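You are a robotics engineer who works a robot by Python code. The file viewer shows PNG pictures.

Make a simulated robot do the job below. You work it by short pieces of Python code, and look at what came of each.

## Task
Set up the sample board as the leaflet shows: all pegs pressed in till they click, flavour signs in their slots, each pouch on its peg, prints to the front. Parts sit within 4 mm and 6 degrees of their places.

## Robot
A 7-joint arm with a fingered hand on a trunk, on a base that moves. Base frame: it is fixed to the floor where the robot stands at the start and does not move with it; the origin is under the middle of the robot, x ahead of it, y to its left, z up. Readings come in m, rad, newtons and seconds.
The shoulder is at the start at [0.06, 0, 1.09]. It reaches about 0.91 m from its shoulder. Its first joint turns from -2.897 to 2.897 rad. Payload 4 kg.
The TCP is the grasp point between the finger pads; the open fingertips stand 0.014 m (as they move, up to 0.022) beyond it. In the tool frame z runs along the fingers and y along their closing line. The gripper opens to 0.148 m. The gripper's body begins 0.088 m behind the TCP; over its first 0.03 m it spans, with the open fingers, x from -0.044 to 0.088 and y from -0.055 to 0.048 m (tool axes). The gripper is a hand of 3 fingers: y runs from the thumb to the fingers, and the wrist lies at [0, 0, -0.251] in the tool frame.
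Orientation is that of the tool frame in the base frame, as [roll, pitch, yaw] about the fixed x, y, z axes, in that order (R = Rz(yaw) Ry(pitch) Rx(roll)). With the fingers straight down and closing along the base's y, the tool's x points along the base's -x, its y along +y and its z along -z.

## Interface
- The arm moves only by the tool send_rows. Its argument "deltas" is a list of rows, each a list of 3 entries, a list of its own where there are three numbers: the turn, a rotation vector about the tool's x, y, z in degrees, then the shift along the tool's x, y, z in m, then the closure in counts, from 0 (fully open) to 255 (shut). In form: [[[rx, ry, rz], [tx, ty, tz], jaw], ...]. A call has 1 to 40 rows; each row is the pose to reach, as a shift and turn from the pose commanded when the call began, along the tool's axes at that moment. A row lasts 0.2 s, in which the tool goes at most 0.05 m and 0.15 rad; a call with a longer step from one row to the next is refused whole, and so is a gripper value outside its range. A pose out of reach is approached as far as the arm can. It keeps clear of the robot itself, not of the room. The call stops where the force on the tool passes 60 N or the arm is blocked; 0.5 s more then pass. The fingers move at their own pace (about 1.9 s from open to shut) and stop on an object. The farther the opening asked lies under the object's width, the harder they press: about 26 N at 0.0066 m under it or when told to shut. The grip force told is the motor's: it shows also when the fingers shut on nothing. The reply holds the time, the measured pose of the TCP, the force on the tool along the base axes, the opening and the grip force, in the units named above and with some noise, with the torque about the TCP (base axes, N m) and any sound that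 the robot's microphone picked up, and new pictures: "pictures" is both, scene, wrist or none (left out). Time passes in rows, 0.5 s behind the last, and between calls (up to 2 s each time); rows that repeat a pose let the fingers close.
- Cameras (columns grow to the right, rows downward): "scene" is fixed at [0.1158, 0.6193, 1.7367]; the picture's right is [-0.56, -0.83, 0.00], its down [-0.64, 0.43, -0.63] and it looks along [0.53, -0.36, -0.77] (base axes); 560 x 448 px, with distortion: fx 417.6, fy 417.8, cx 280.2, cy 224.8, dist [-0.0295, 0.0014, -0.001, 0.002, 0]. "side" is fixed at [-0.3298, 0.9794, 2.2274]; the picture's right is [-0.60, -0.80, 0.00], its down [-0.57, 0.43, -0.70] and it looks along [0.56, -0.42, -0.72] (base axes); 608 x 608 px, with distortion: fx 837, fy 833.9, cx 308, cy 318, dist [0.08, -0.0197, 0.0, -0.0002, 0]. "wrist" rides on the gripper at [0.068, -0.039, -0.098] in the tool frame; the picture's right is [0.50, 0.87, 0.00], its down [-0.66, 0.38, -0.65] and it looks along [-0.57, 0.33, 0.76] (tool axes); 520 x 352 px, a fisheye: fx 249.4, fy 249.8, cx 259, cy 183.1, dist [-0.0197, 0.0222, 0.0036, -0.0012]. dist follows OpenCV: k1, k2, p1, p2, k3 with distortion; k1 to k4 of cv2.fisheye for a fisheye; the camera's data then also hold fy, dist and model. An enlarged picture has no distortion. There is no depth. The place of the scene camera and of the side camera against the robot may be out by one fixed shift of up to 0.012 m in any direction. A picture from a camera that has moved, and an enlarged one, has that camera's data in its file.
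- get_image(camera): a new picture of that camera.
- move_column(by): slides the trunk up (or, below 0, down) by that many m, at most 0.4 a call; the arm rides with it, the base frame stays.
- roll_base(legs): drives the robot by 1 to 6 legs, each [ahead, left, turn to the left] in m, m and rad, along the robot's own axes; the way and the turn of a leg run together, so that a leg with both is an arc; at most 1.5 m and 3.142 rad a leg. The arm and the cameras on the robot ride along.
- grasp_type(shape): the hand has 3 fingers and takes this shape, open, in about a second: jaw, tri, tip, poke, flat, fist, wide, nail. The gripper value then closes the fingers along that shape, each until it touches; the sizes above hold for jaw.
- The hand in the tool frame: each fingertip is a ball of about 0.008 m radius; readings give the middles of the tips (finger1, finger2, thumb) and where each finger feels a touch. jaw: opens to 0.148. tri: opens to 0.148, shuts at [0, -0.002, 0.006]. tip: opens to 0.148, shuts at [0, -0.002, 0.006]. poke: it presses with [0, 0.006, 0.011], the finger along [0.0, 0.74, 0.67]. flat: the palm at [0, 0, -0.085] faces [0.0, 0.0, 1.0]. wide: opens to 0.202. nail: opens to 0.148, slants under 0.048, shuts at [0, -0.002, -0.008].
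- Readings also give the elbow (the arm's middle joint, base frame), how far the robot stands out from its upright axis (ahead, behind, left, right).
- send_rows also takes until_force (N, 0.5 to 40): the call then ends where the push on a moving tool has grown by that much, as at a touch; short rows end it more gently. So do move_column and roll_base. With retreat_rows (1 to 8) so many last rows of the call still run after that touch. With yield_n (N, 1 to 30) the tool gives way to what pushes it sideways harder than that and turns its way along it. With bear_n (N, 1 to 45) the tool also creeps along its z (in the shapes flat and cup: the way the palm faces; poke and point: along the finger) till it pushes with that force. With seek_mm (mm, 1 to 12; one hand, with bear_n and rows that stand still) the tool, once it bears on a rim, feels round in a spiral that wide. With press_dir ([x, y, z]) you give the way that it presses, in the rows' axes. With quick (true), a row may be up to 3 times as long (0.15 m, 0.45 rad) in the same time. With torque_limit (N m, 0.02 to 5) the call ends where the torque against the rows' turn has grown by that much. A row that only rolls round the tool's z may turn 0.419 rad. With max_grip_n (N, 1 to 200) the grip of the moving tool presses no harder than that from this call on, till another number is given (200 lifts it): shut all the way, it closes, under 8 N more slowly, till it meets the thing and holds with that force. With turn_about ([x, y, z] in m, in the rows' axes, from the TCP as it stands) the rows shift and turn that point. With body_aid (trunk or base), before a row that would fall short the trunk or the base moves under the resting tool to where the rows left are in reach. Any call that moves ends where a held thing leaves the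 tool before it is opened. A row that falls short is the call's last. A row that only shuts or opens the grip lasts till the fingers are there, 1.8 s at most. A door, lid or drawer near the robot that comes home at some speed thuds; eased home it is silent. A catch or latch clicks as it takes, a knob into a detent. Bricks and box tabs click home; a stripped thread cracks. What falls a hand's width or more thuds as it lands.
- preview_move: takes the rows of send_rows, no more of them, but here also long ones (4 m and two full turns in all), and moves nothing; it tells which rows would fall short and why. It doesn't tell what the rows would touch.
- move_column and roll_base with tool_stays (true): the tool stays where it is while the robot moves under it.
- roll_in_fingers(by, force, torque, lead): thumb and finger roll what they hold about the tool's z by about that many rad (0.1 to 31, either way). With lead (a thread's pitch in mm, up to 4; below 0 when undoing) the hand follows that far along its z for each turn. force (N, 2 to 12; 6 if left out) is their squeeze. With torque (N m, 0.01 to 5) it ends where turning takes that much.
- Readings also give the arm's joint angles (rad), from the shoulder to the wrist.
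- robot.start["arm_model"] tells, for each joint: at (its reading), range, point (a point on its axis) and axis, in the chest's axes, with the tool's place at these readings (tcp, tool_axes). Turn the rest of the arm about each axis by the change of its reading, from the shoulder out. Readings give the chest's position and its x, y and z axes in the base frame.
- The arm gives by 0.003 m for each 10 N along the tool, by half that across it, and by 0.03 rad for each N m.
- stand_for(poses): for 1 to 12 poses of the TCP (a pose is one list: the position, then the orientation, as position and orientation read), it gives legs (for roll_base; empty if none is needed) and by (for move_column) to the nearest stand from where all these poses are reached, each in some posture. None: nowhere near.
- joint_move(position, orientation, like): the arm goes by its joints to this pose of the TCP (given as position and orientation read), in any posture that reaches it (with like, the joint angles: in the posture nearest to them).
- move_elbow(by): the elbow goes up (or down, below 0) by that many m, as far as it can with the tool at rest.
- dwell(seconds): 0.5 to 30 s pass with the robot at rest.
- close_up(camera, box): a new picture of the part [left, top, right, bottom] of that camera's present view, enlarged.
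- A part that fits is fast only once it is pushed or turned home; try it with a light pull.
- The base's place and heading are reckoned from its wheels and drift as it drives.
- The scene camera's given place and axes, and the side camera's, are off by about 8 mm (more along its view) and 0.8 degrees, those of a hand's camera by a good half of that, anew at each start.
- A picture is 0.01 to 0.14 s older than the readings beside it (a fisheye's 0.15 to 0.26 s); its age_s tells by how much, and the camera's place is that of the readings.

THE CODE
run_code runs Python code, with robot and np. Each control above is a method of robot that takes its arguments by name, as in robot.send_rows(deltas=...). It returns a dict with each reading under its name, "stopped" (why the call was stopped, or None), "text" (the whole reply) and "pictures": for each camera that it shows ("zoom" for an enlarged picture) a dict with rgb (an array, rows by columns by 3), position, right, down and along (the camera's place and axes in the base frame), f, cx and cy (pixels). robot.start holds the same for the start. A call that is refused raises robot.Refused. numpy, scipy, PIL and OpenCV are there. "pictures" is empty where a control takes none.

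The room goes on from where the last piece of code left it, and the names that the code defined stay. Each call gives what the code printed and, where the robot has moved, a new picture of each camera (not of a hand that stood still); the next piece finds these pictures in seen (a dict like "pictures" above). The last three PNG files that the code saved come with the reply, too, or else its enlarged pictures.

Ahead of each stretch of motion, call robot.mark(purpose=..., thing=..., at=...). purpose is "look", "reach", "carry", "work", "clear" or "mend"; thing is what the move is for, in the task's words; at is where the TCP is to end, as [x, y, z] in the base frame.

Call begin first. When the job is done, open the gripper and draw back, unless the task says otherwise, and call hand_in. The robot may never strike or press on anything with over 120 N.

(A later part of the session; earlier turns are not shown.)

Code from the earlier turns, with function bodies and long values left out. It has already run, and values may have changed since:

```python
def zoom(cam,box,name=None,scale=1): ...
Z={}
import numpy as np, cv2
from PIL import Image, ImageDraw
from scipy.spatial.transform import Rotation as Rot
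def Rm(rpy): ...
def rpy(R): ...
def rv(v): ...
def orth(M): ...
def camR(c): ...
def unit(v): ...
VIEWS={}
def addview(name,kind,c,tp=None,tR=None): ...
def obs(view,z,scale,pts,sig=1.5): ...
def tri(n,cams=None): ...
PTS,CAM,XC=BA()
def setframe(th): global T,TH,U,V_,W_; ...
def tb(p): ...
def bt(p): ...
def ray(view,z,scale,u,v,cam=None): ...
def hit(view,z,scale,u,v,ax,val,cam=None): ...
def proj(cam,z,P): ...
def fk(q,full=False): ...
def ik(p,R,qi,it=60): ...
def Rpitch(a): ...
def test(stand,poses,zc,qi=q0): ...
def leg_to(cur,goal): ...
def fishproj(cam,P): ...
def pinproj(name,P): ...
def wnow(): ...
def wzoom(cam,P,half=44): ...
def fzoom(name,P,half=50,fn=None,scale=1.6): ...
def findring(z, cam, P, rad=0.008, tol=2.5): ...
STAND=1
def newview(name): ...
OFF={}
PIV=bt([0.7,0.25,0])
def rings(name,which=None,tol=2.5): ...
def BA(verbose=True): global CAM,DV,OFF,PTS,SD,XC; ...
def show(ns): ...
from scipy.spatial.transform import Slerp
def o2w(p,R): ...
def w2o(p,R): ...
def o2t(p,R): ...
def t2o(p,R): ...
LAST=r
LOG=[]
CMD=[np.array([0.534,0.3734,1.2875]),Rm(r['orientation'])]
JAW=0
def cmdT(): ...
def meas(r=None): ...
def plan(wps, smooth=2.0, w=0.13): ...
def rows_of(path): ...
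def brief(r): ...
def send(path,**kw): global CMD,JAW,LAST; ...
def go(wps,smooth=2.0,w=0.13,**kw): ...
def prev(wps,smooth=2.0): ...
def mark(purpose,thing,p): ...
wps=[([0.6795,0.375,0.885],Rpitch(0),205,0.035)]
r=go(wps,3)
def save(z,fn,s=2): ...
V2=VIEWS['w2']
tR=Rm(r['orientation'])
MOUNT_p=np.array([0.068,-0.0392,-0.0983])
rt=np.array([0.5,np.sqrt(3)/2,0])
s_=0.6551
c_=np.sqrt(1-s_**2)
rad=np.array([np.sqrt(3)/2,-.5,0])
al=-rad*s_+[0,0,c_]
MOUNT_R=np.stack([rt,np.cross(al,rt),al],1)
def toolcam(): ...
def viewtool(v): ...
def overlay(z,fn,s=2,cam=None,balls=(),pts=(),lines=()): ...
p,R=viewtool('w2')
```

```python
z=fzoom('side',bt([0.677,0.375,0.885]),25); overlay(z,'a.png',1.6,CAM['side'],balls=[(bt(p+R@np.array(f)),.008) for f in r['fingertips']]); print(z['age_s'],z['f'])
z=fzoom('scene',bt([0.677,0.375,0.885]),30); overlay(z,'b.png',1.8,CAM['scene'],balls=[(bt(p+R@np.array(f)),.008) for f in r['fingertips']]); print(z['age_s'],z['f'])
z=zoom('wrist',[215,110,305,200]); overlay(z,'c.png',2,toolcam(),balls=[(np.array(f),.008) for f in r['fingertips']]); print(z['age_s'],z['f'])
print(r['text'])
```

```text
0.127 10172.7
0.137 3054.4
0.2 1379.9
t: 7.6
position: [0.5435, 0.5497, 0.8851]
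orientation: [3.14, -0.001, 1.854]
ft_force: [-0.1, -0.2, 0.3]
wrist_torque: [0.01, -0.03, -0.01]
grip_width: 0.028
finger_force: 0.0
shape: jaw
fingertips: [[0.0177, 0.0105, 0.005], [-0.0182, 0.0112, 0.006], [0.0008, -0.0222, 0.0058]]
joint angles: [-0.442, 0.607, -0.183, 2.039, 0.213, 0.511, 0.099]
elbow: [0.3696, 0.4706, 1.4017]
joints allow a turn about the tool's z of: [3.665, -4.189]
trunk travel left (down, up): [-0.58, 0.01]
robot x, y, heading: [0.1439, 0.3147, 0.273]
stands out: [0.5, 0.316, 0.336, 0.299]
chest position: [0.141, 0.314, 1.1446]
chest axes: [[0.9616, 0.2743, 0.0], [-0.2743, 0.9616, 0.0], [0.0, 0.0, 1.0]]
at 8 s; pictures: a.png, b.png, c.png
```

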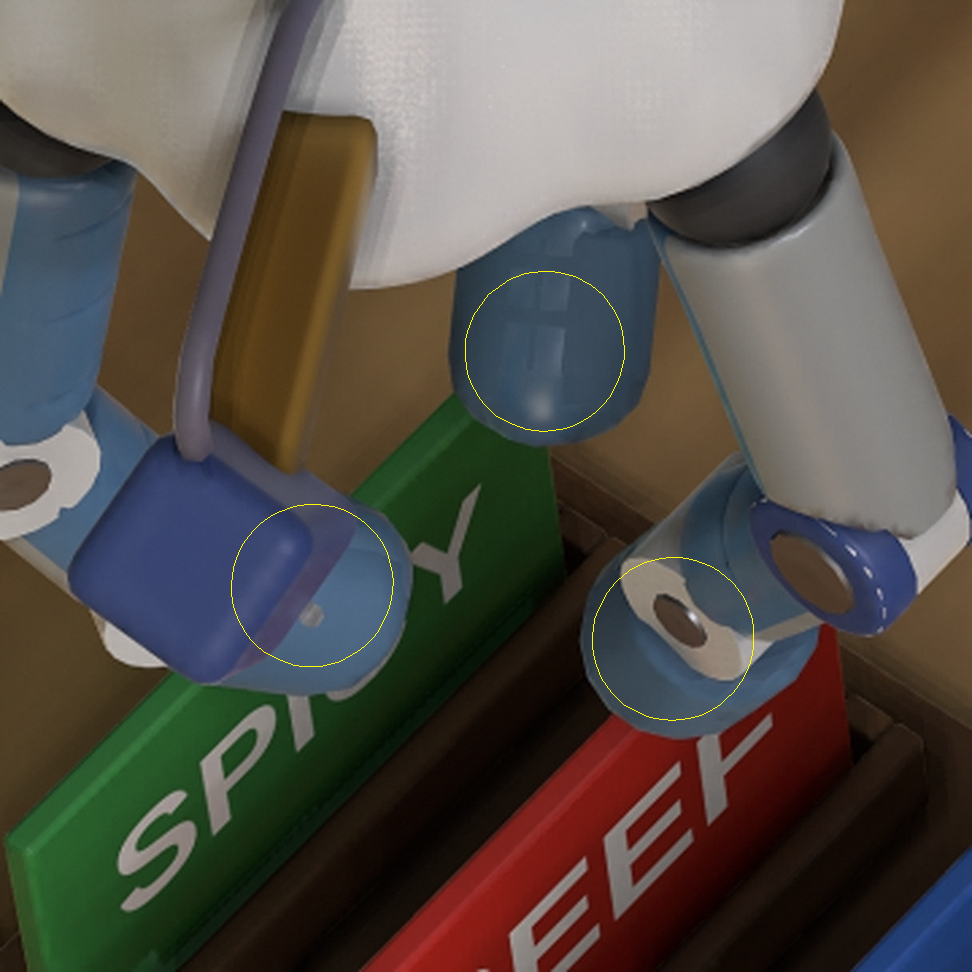

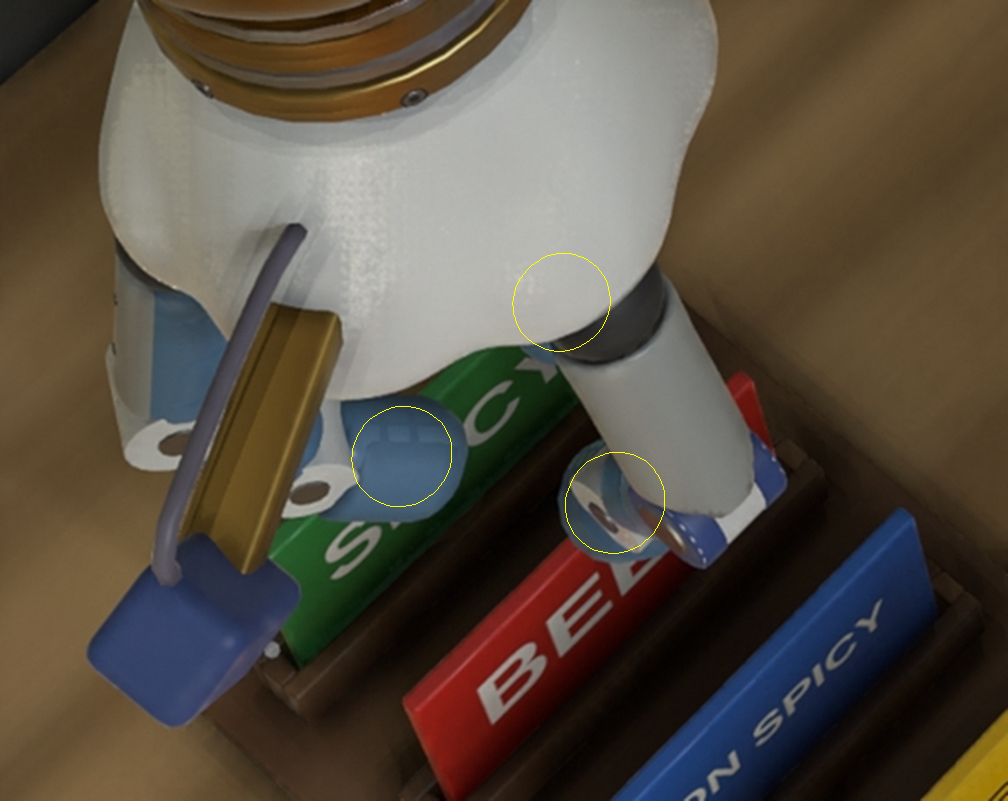

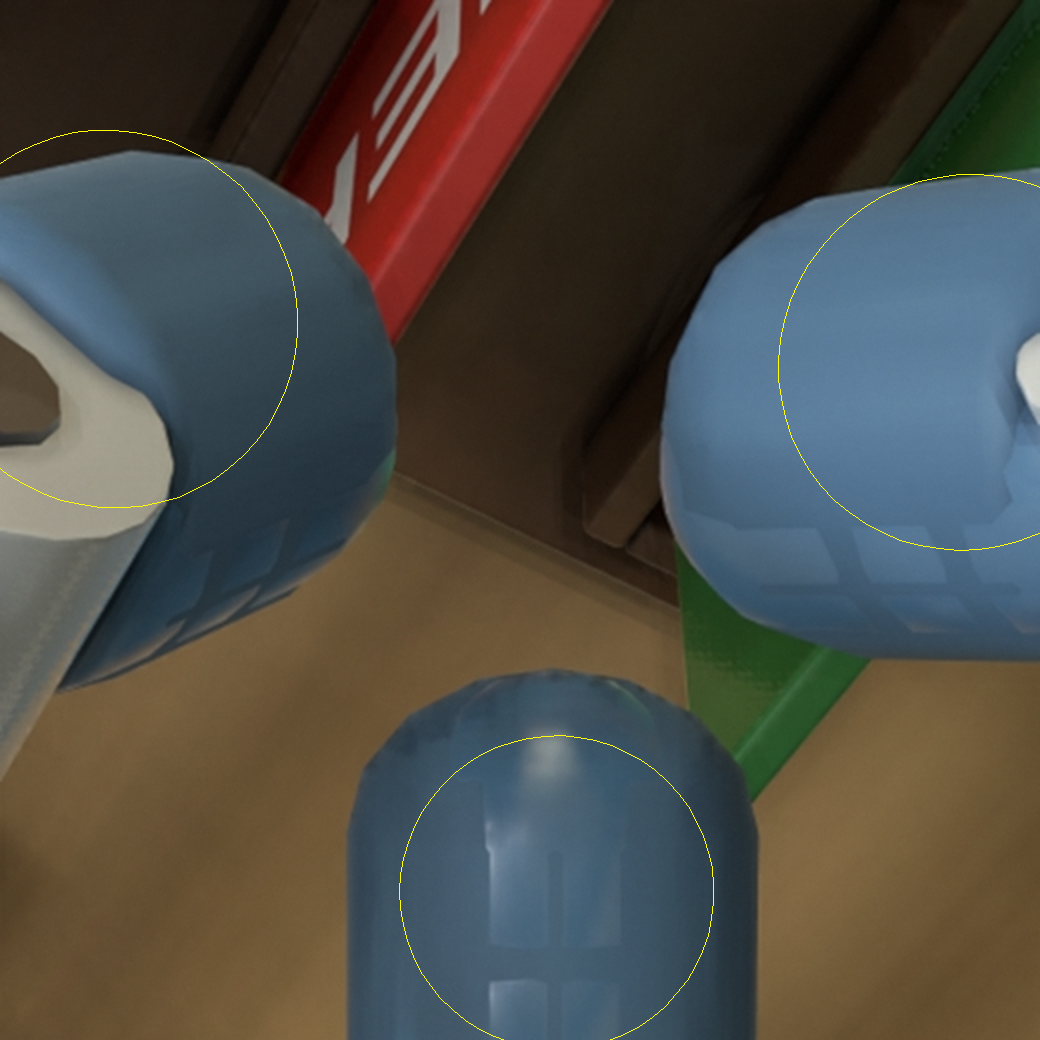

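```python
def foverlay(rgb,fn,cam,balls,s=3):
    im=Image.fromarray(rgb).resize((rgb.shape[1]*s,rgb.shape[0]*s),Image.LANCZOS); d=ImageDraw.Draw(im)
    for c,rad in balls:
        a=unit(c-cam[0]); e1=unit(np.cross(a,[.3,.2,1])); e2=np.cross(a,e1); an=np.linspace(0,2*np.pi,60)
        q=(fishproj(cam,c+rad*(np.outer(np.cos(an),e1)+np.outer(np.sin(an),e2)))+.5)*s-.5; d.line([tuple(x) for x in q],fill=(255,255,0),width=1)
    im.save(fn)
foverlay(VIEWS['w1']['rgb'],'a.png',toolcam(),[(np.array(f),.01) for f in [[0.071,0.041,0.006],[-0.071,0.041,0.006],[0,-0.082,0.006]]])
foverlay(VIEWS['w2']['rgb'],'b.png',toolcam(),[(np.array(f),.01) for f in r['fingertips']])
```

```text
at 8 s; pictures: a.png, b.png
```

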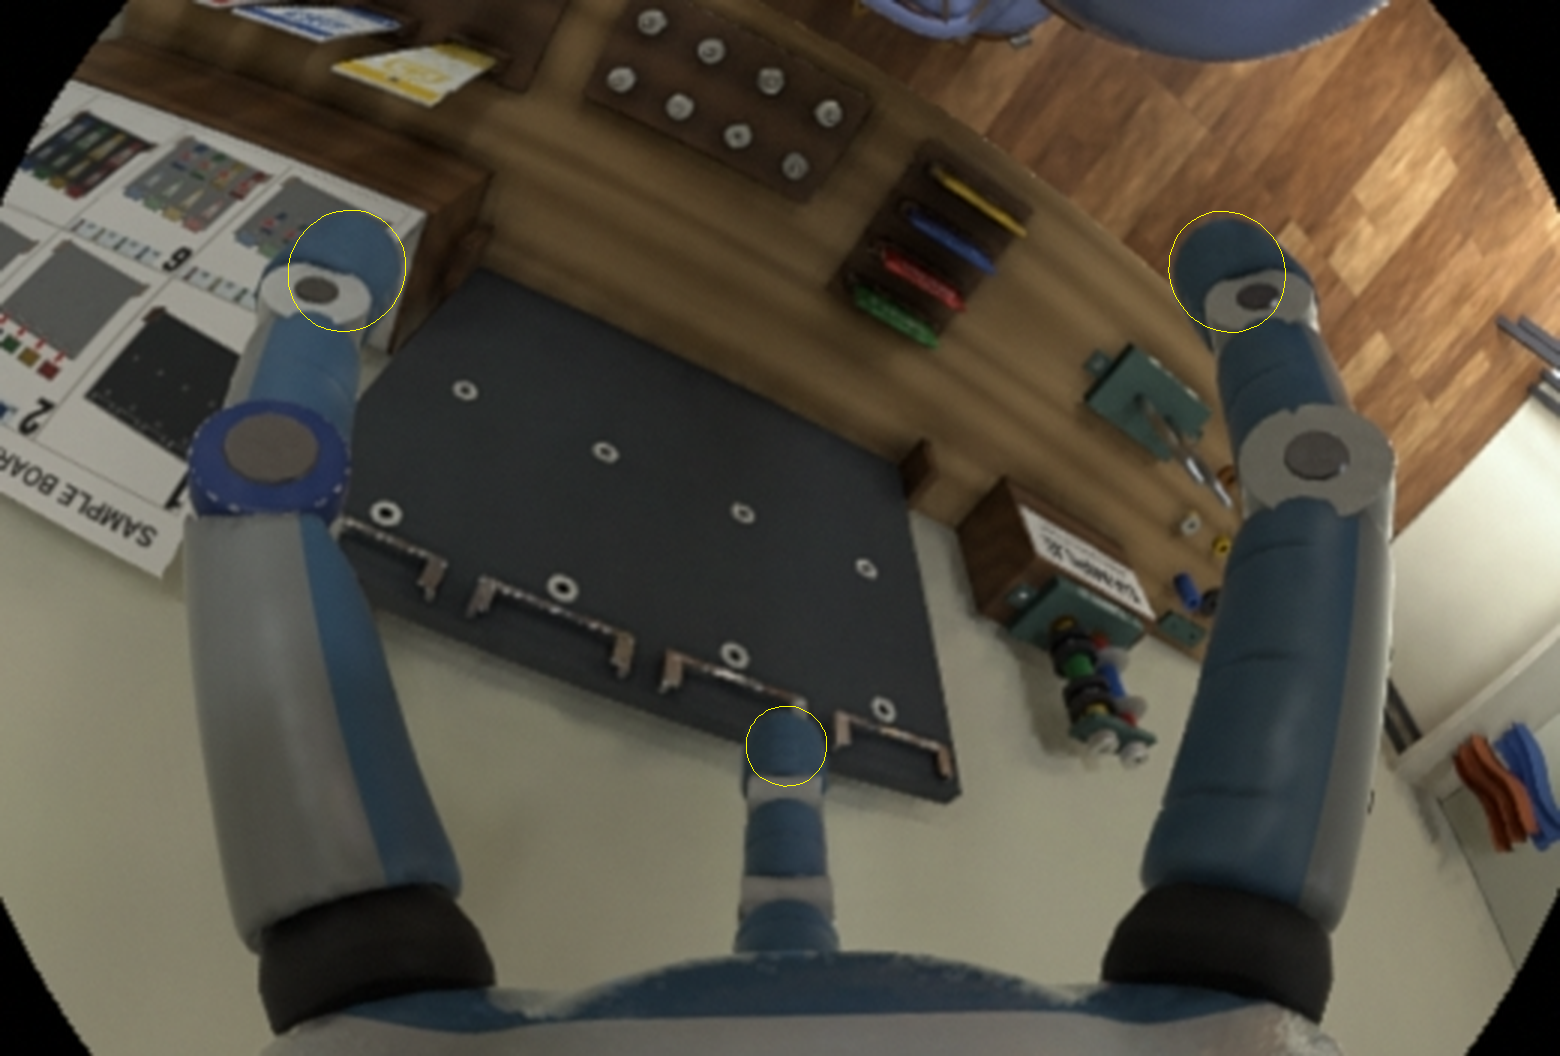

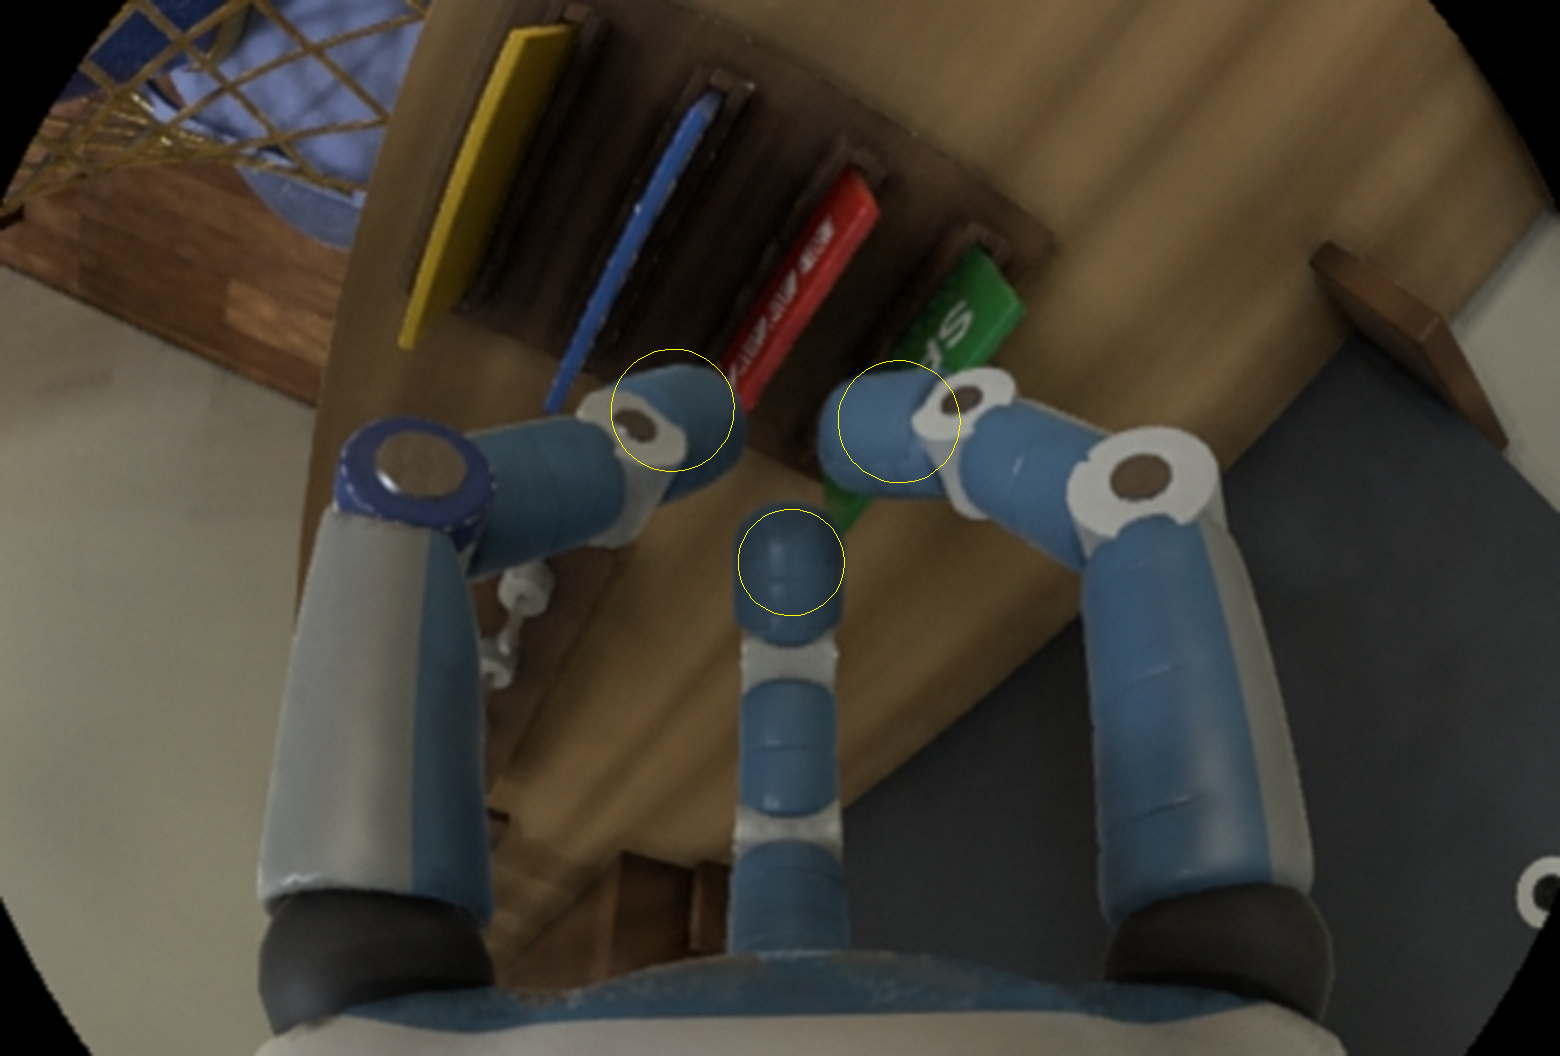

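```python
def sync(v):
    global CMD
    p,R=viewtool(v); pc,Rc=cmdT(); print('sync',np.round((p-pc)*1000,1),np.round(Rot.from_matrix(R@Rc.T).as_rotvec()*1000,1)); CMD=list(t2o(p,R))
def campose(r=None):
    c=wnow(); tR=camR(c)@MOUNT_R.T; return o2t(np.array(c['position'])-tR@MOUNT_p,tR)
def hold(n,jaw=None): return [(CMD[0],CMD[1],JAW if jaw is None else jaw)]*n
def still(path,n=1): return path+[path[-1]]*n
sync('w2')
def signc(c): return (tb(PTS['s%sL'%c])+tb(PTS['s%sR'%c]))/2
c=signc('r'); print(c)
G=c+[0.004,0,-0.004]
mark('reach','red BEEF flavour sign',G)
r=send(still(plan([(G+[0,0,0.035],Rpitch(0),217,0.012),(G,None,None,0.012)],2)))
print(campose())
cam=newview('w3')
Z['w3a']=zoom('wrist',[170,40,350,220]); overlay(Z['w3a'],'a.png',2,toolcam(),balls=[(np.array(f),.01) for f in r['fingertips']])
z=fzoom('side',bt(G),40,'b.png')
```

```text
sync [-2.1  0.4  0.8] [ 0.8 -0.3  3.8]
[0.6754 0.3736 0.8349]
t 9.2 stop None | tcp [0.6815 0.3755 0.8299] err mm [ 2.1  1.8 -1. ] rot mrad [ 1.  -2.6 -1. ] | F [-0.8 -0.6 -0.1] w 0.0211 gf 0.0
    fingertips: [[0.0161, 0.0099, 0.0059], [-0.0158, 0.009, 0.0061], [-0.0004, -0.0187, 0.0059]]
    joint angles: [-0.4, 0.75, -0.138, 2.009, 0.244, 0.396, 0.075]
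    joints allow a turn about the tool's z of: [3.665, -4.189]
    trunk travel left (down, up): [-0.58, 0.01]
(array([0.6809, 0.3733, 0.8306]), array([[ 0.0026,  1.    ,  0.0001],
       [ 1.    , -0.0026,  0.0017],
       [ 0.0017,  0.0001, -1.    ]]))
at 9 s; pictures: scene, wrist, side, a.png, b.png
```

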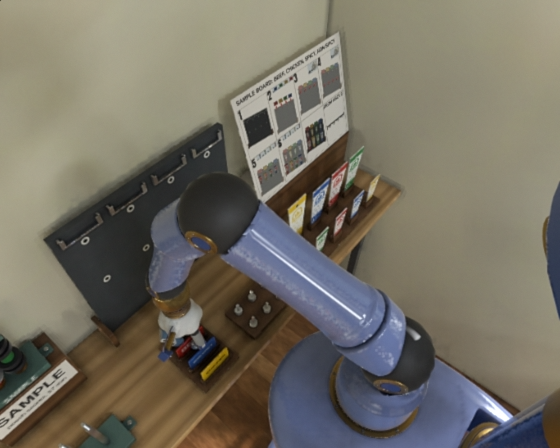

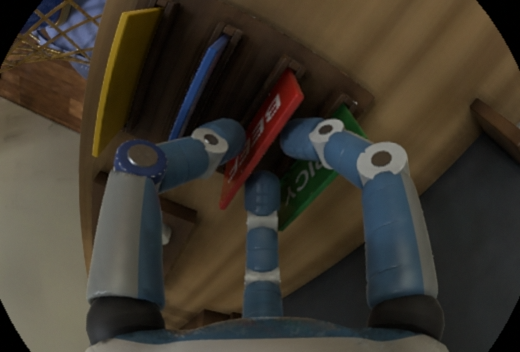

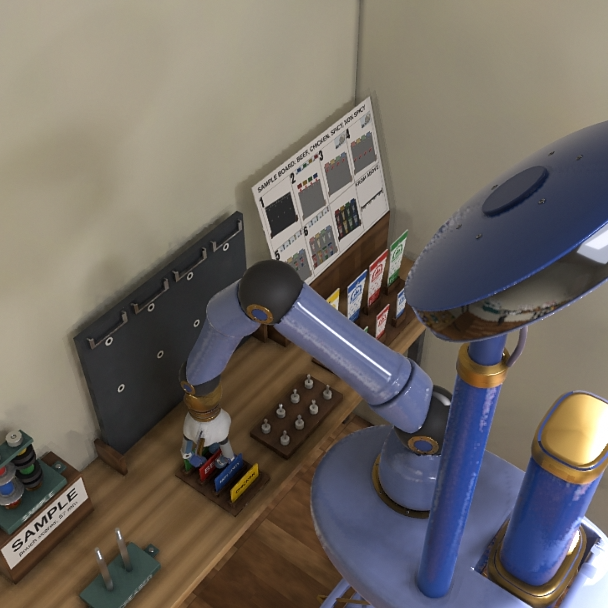

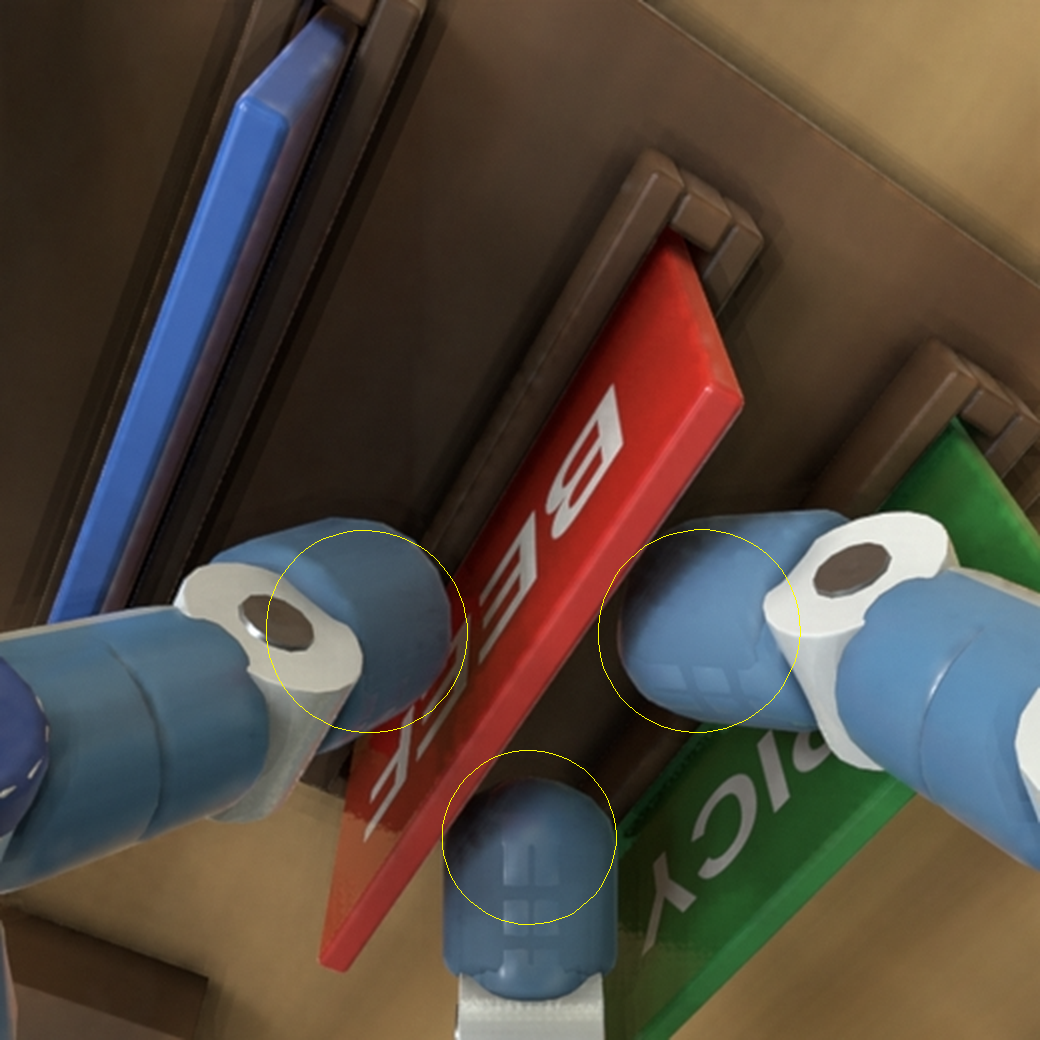

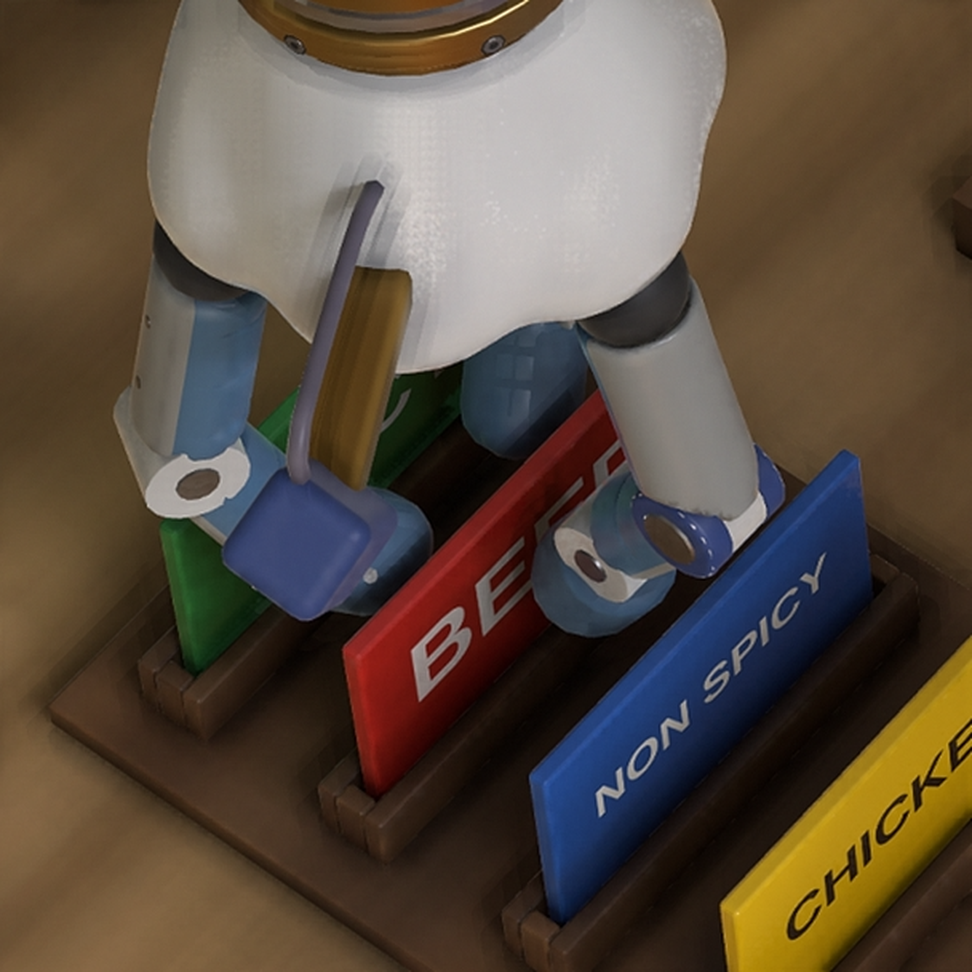

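```python
obs('w3',Z['w3a'],2,dict(srL=(729,395),srR=(333,965),sbL=(264,108)),4)
Z['w3b']=zoom('wrist',[80,0,240,160])
BA(); p,R=viewtool('w3'); print(p,signc('r'),cmdT()[0])
r=send(hold(3,255),max_grip_n=12)
print(campose())
```

```text
rms 0.53 TH 16.208
mount [-0.0059  0.0015 -0.0008  0.0033 -0.0044  0.0009] +- [0.0011 0.0011 0.0018 0.0017 0.0032 0.0036]
off {1: array([0.0026, 0.0011, 0.0059])}
  w0 [ 0.3418  0.1753 -0.1375 -1.0038  0.8475 -0.1608]
  w1 [ 0.0236 -0.1321  0.2132  0.7935 -0.4014 -0.7794]
  w2 [ 0.5062  0.2492 -0.7435  0.1018 -0.0898  0.6139]
  w3 [-0.5287 -0.1131  0.6868 -0.1453 -0.0495  0.1702]
[0.681  0.3743 0.8313] [0.6762 0.3747 0.8335] [0.68   0.3746 0.8309]
t 10.6 stop None | tcp [0.6817 0.3765 0.8299] err mm [ 1.7  1.9 -1. ] rot mrad [ 1.  -0.6 -1. ] | F [-0.8  0.2  0.5] w 0.0021 gf 11.9
    mean force: [-0.04, -0.05, 0.04]
    fingertips: [[0.0061, 0.0045, 0.005], [-0.0059, 0.0057, 0.0054], [-0.0005, -0.0098, 0.0063]]
    touch: [-, [-0.0031, 0.0017, 0.0048], [0.0003, -0.0048, 0.0057]]
    joint angles: [-0.4, 0.75, -0.138, 2.011, 0.244, 0.396, 0.075]
    joints allow a turn about the tool's z of: [3.665, -4.189]
    trunk travel left (down, up): [-0.58, 0.01]
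(array([0.6812, 0.3743, 0.8306]), array([[ 0.0023,  1.    , -0.0001],
       [ 1.    , -0.0023,  0.002 ],
       [ 0.002 , -0.0002, -1.    ]]))
at 11 s; pictures: scene, wrist, side, 064_zoom.png
```

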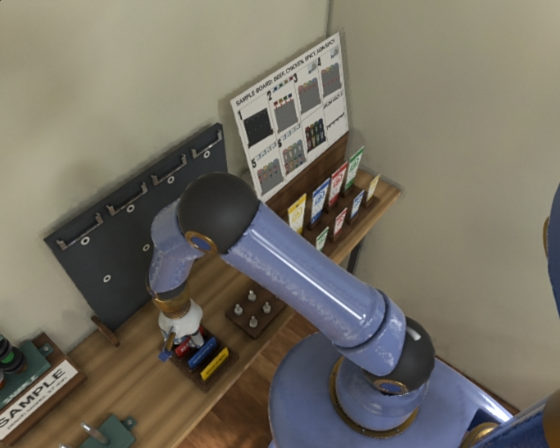

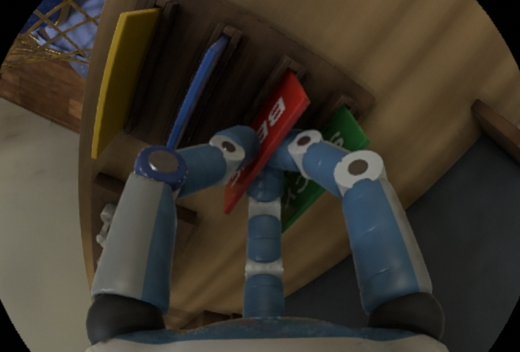

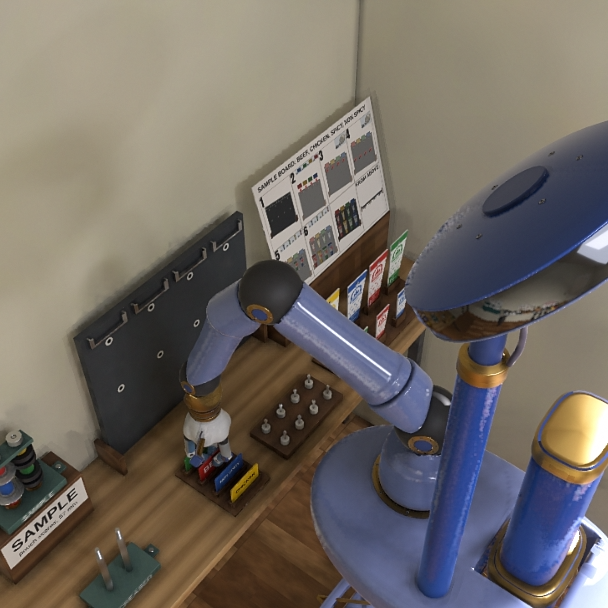

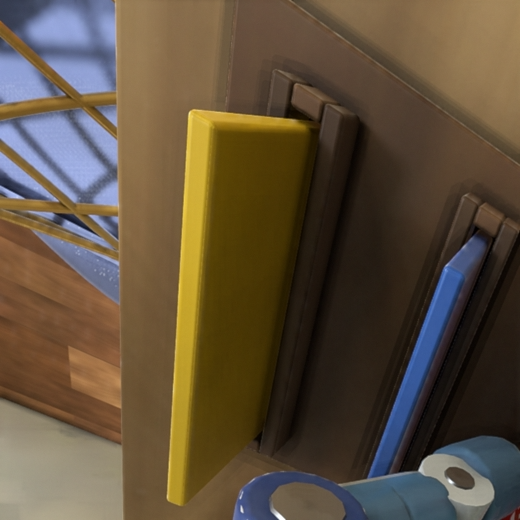

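```python
def hole(n): return tb(PTS[n])
p0,_=cmdT(); h=hole('ht0'); print(h)
H=np.array([h[0]-0.010,h[1],h[2]+0.100])
wps=[(p0+[0,0,0.02],None,None,0.012),(p0+[0,0,0.09],None,None,0.035),([h[0]-0.06,h[1],H[2]+0.008],Rpitch(7),None,0.042),(H,None,None,0.02)]
prev(wps)
mark('carry','red BEEF flavour sign',[h[0]-0.005,h[1],h[2]+0.069])
r=send(still(plan(wps,2)))
cam=newview('w4'); print(campose()); rings('w4')
Z['w4a']=zoom('wrist',[170,20,350,200]); save(Z['w4a'],'a.png')
z=fzoom('side',bt(H-[0,0,0.02]),45,'b.png'); Z['side4']=z
z=fzoom('scene',bt(H-[0,0,0.02]),45,'c.png',1.8); Z['scene4']=z
```

```text
[0.8556 0.4215 1.0974]
every row is in reach
fingertips at the last pose, as now bent (base frame): [[0.699, 0.647, 1.193], [0.702, 0.635, 1.193], [0.686, 0.637, 1.19]]
t 14.3 stop None | tcp [0.8479 0.4208 1.1962] err mm [ 2.2 -0.7 -1.2] rot mrad [-1.   0.6 -0.8] | F [-0.7  0.   0.1] w 0.0022 gf 12.4
    fingertips: [[0.0057, 0.0044, 0.0051], [-0.0064, 0.0037, 0.0045], [-0.0005, -0.0098, 0.0063]]
    touch: [-, -, [-0.0002, -0.0041, 0.0062]]
    joint angles: [-0.421, 0.665, -0.272, 0.853, 0.14, 1.522, 0.22]
    joints allow a turn about the tool's z of: [2.967, -3.491]
    trunk travel left (down, up): [-0.58, 0.01]
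(array([0.8464, 0.4219, 1.196 ]), array([[ 0.0014,  0.9929,  0.1189],
       [ 1.    , -0.0013, -0.0007],
       [-0.0005,  0.1189, -0.9929]]))
[('hb0', array([ 3.9, -2.5]), 1.22), ('hb1', array([ 3.1, -2.6]), 1.23)]
at 14 s; pictures: scene, wrist, side, a.png, b.png, c.png
```

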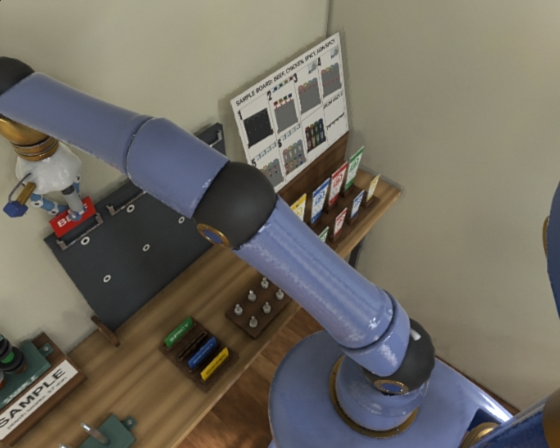

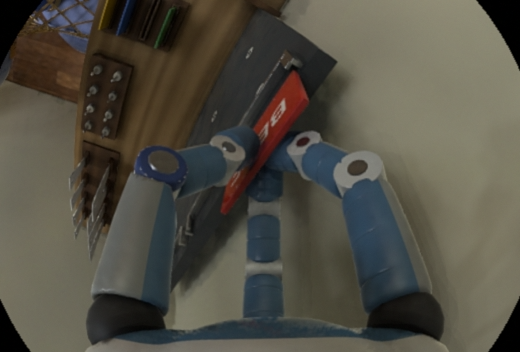

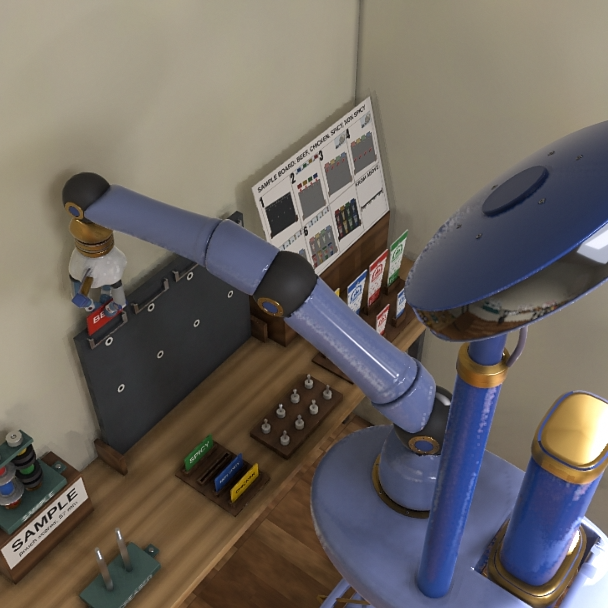

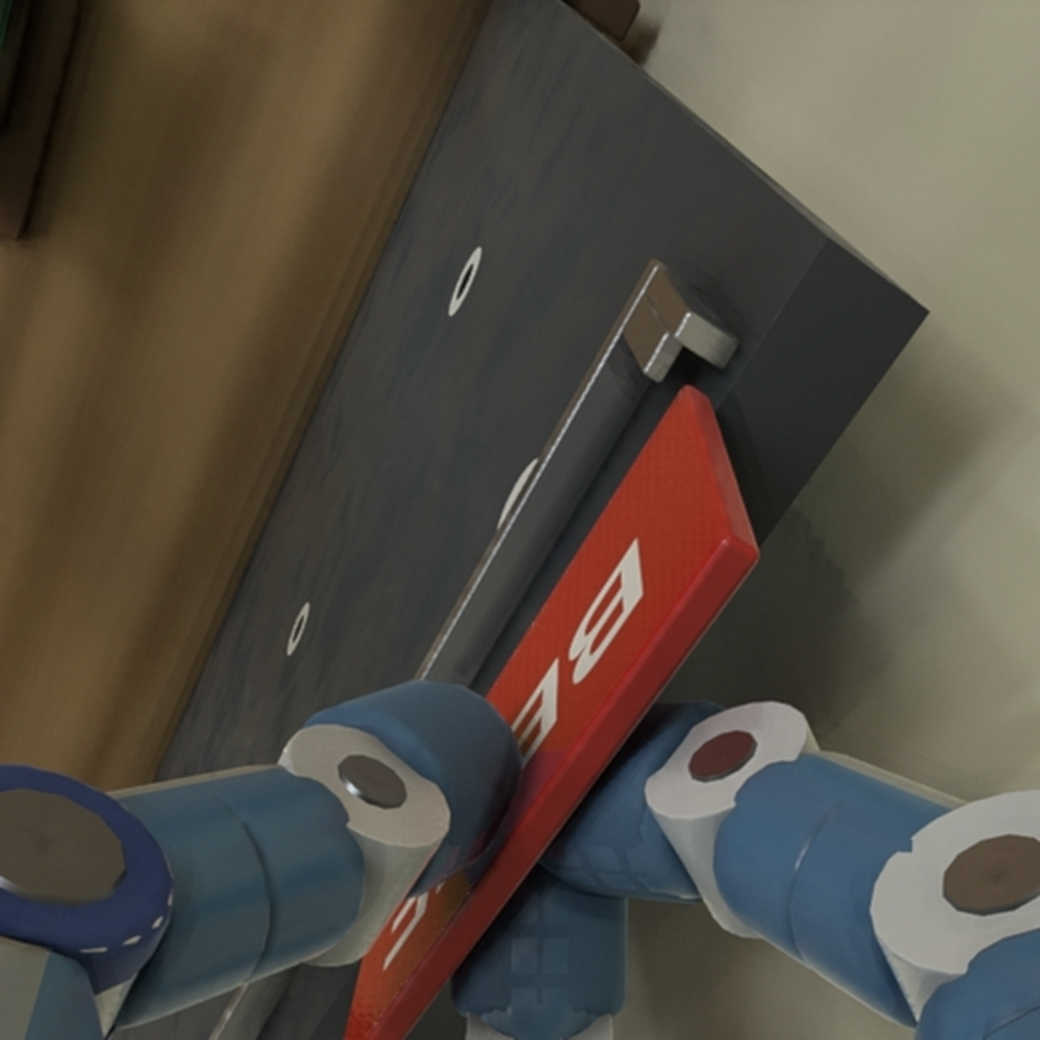

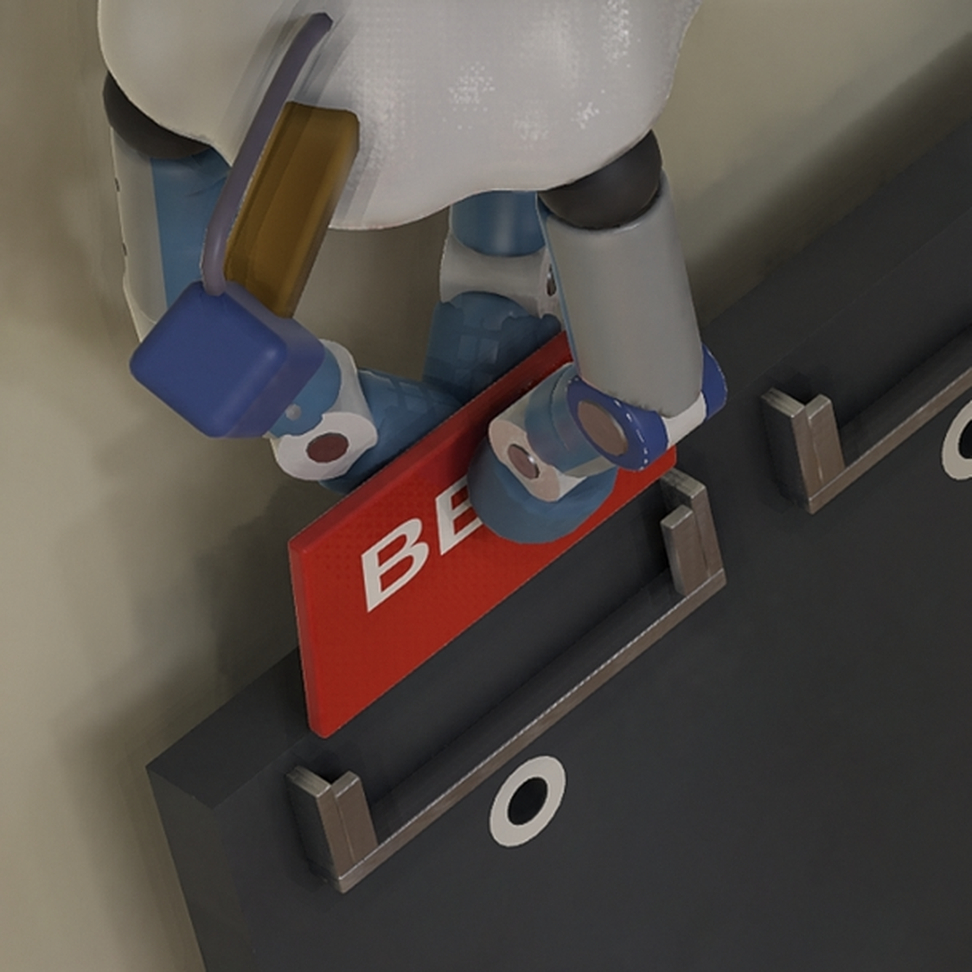

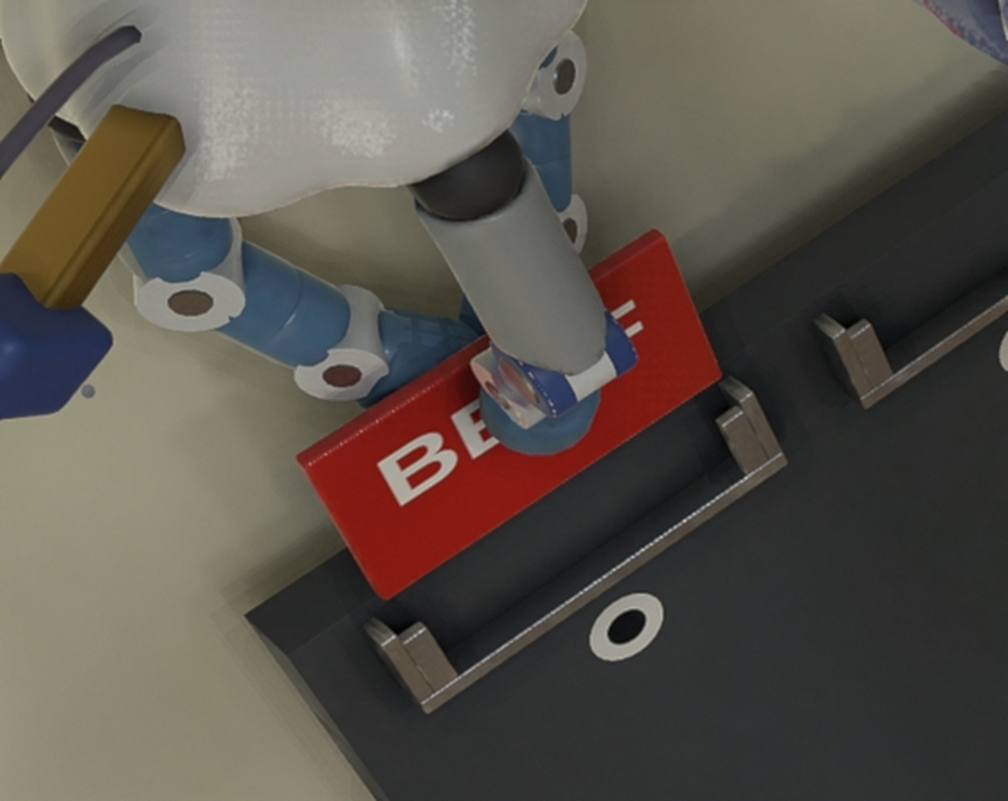

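```python
obs('w4',Z['w4a'],2,dict(aTL=(730,541),aBL=(686,386),s0wf=(688,312),s0lip=(644,372),bTL=(826,238),bTLb=(929,312),s0wb=(738,343)),2.5)
obs('side',Z['side4'],1.6,dict(aTL=(302,549),aBL=(323,738),s0wf=(320,795),s0lip=(361,779),bTLb=(146,768),s0wb=(287,775)),2)
obs('scene',Z['scene4'],1.8,dict(aTL=(305,467),aBL=(386,600),s0wf=(383,642),s0lip=(424,627),bTLb=(245,615),s0wb=(364,625)),2)
for v,z in (('side',Z['side4']),('scene',Z['scene4'])):
    f=findring(z,CAM[v],PTS['ht0']); obs(v,z,1,dict(ht0=f[:2]),0.5)
Z['w4b']=zoom('wrist',[70,40,170,150]); save(Z['w4b'],'a.png')
BA(); show(['aTL','aBL','s0wf','s0wb','s0lip','bTL','bTLb','ht0','hb0'])
p,R=viewtool('w4'); print(p)
for n in ['aTL','aBL']: print(n,R.T@(tb(PTS[n])-p))
aBL=tb(PTS['aBL'])
print('BR',hit('scene',Z['scene4'],1.8,722,376,0,aBL[0]),'lipR',hit('scene',Z['scene4'],1.8,722,425,0,tb(PTS['s0lip'])[0]))
```

```text
rms 0.53 TH 16.300
mount [-0.0061  0.0011 -0.0007  0.003  -0.003  -0.0006] +- [0.001  0.0011 0.0018 0.0014 0.0026 0.0028]
off {1: array([0.0018, 0.0018, 0.0059])}
  w0 [ 0.3154  0.1906 -0.1311 -0.9406  0.9718 -0.2736]
  w1 [ 0.0464 -0.1214  0.4118  0.6511 -0.3458 -1.0301]
  w2 [ 0.6152  0.5062 -0.8301  0.1554 -0.125   0.5565]
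  w3 [-0.4067  0.1374  0.5871 -0.1431 -0.0526  0.1329]
  w4 [-0.2258 -0.5212 -0.0957 -0.2973 -0.0978  0.4898]
aTL [0.8415 0.4597 1.1992] [0.0028 0.0021 0.0021]
aBL [0.8498 0.4597 1.1501] [0.0028 0.0021 0.0021]
s0wf [0.8477 0.4649 1.1427] [0.0028 0.0021 0.0021]
s0wb [0.8552 0.465  1.1423] [0.0028 0.0021 0.0021]
s0lip [0.848  0.4566 1.1392] [0.0028 0.0021 0.0021]
bTL [0.8559 0.4791 1.1462] [0.0028 0.0021 0.0021]
bTLb [0.8721 0.4792 1.1457] [0.0029 0.0021 0.0021]
ht0 [0.8558 0.4214 1.0974] [0.0026 0.002  0.0019]
hb0 [0.8558 0.4215 0.9625] [0.0026 0.002  0.0021]
[0.8461 0.4209 1.1959]
aTL [ 0.0387 -0.0042 -0.0039]
aBL [ 0.0388 -0.0019  0.0458]
BR [0.8498 0.3811 1.1493] lipR [0.848  0.3863 1.1393]
at 14 s; pictures: a.png
```

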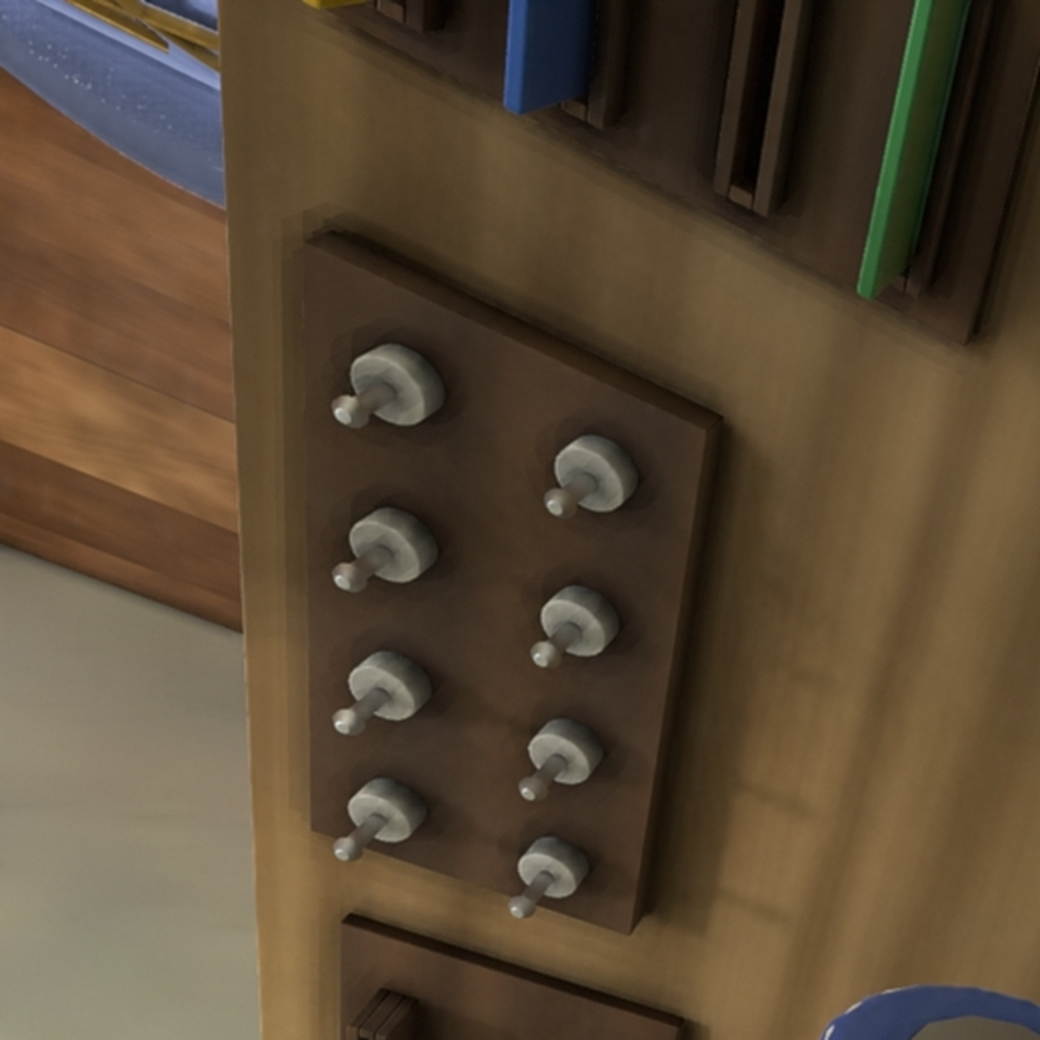

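```python
obs('w4',Z['w4b'],2,dict(pf0=(350,411),pf1=(349,576),pf2=(348,721),pf3=(348,848),pb0=(560,502),pb1=(545,653),pb2=(534,787),pb3=(523,906)),2)
BA(False); sync('w4')
h=hole('ht0'); p,R=cmdT(); aBL=tb(PTS['aBL']); print(h,p,aBL)
du=(h[0]-0.0037)-aBL[0]; dv=h[1]-(aBL[1]-0.039); dz=(h[2]+0.0245)-aBL[2]; print(du,dv,dz)
wps=[(p+[du,dv,-0.005],None,None,0.005),(p+[du+0.0002,dv,-0.016],None,None,0.005),(p+[du+0.003,dv,dz-0.0003],None,None,0.005)]
r=send(still(plan(wps,1)),until_force=5)
print(campose())
z=zoom('wrist',[170,20,350,200]); save(z,'a.png')
z=fzoom('side',bt(h+[0,0,0.05]),45,'b.png')
```

```text
sync [ 0.4 -0.1 -1.5] [-0.9  3.2 -0.9]
[0.8559 0.4215 1.0976] [0.8462 0.421  1.196 ] [0.8499 0.4598 1.1504]
0.00226122302290499 0.0007649929043433423 -0.02824901820404646
t 16.3 stop None | tcp [0.8547 0.422  1.17  ] err mm [3.3 0.3 2.6] rot mrad [-0.1 -2.6  0.1] | F [ 2.3 -0.3  1.7] w 0.0023 gf 12.1
    fingertips: [[0.0041, 0.0053, 0.0044], [-0.0059, 0.0053, 0.0052], [-0.0005, -0.0098, 0.0063]]
    touch: [-, -, [-0.0003, -0.0049, 0.0063]]
    joint angles: [-0.424, 0.674, -0.269, 0.925, 0.14, 1.443, 0.215]
    joints allow a turn about the tool's z of: [2.967, -3.491]
    trunk travel left (down, up): [-0.58, 0.01]
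(array([0.8513, 0.4213, 1.1688]), array([[ 0.0044,  0.9929,  0.1192],
       [ 1.    , -0.0045,  0.0002],
       [ 0.0007,  0.1192, -0.9929]]))
at 16 s; pictures: scene, wrist, side, a.png, b.png
```

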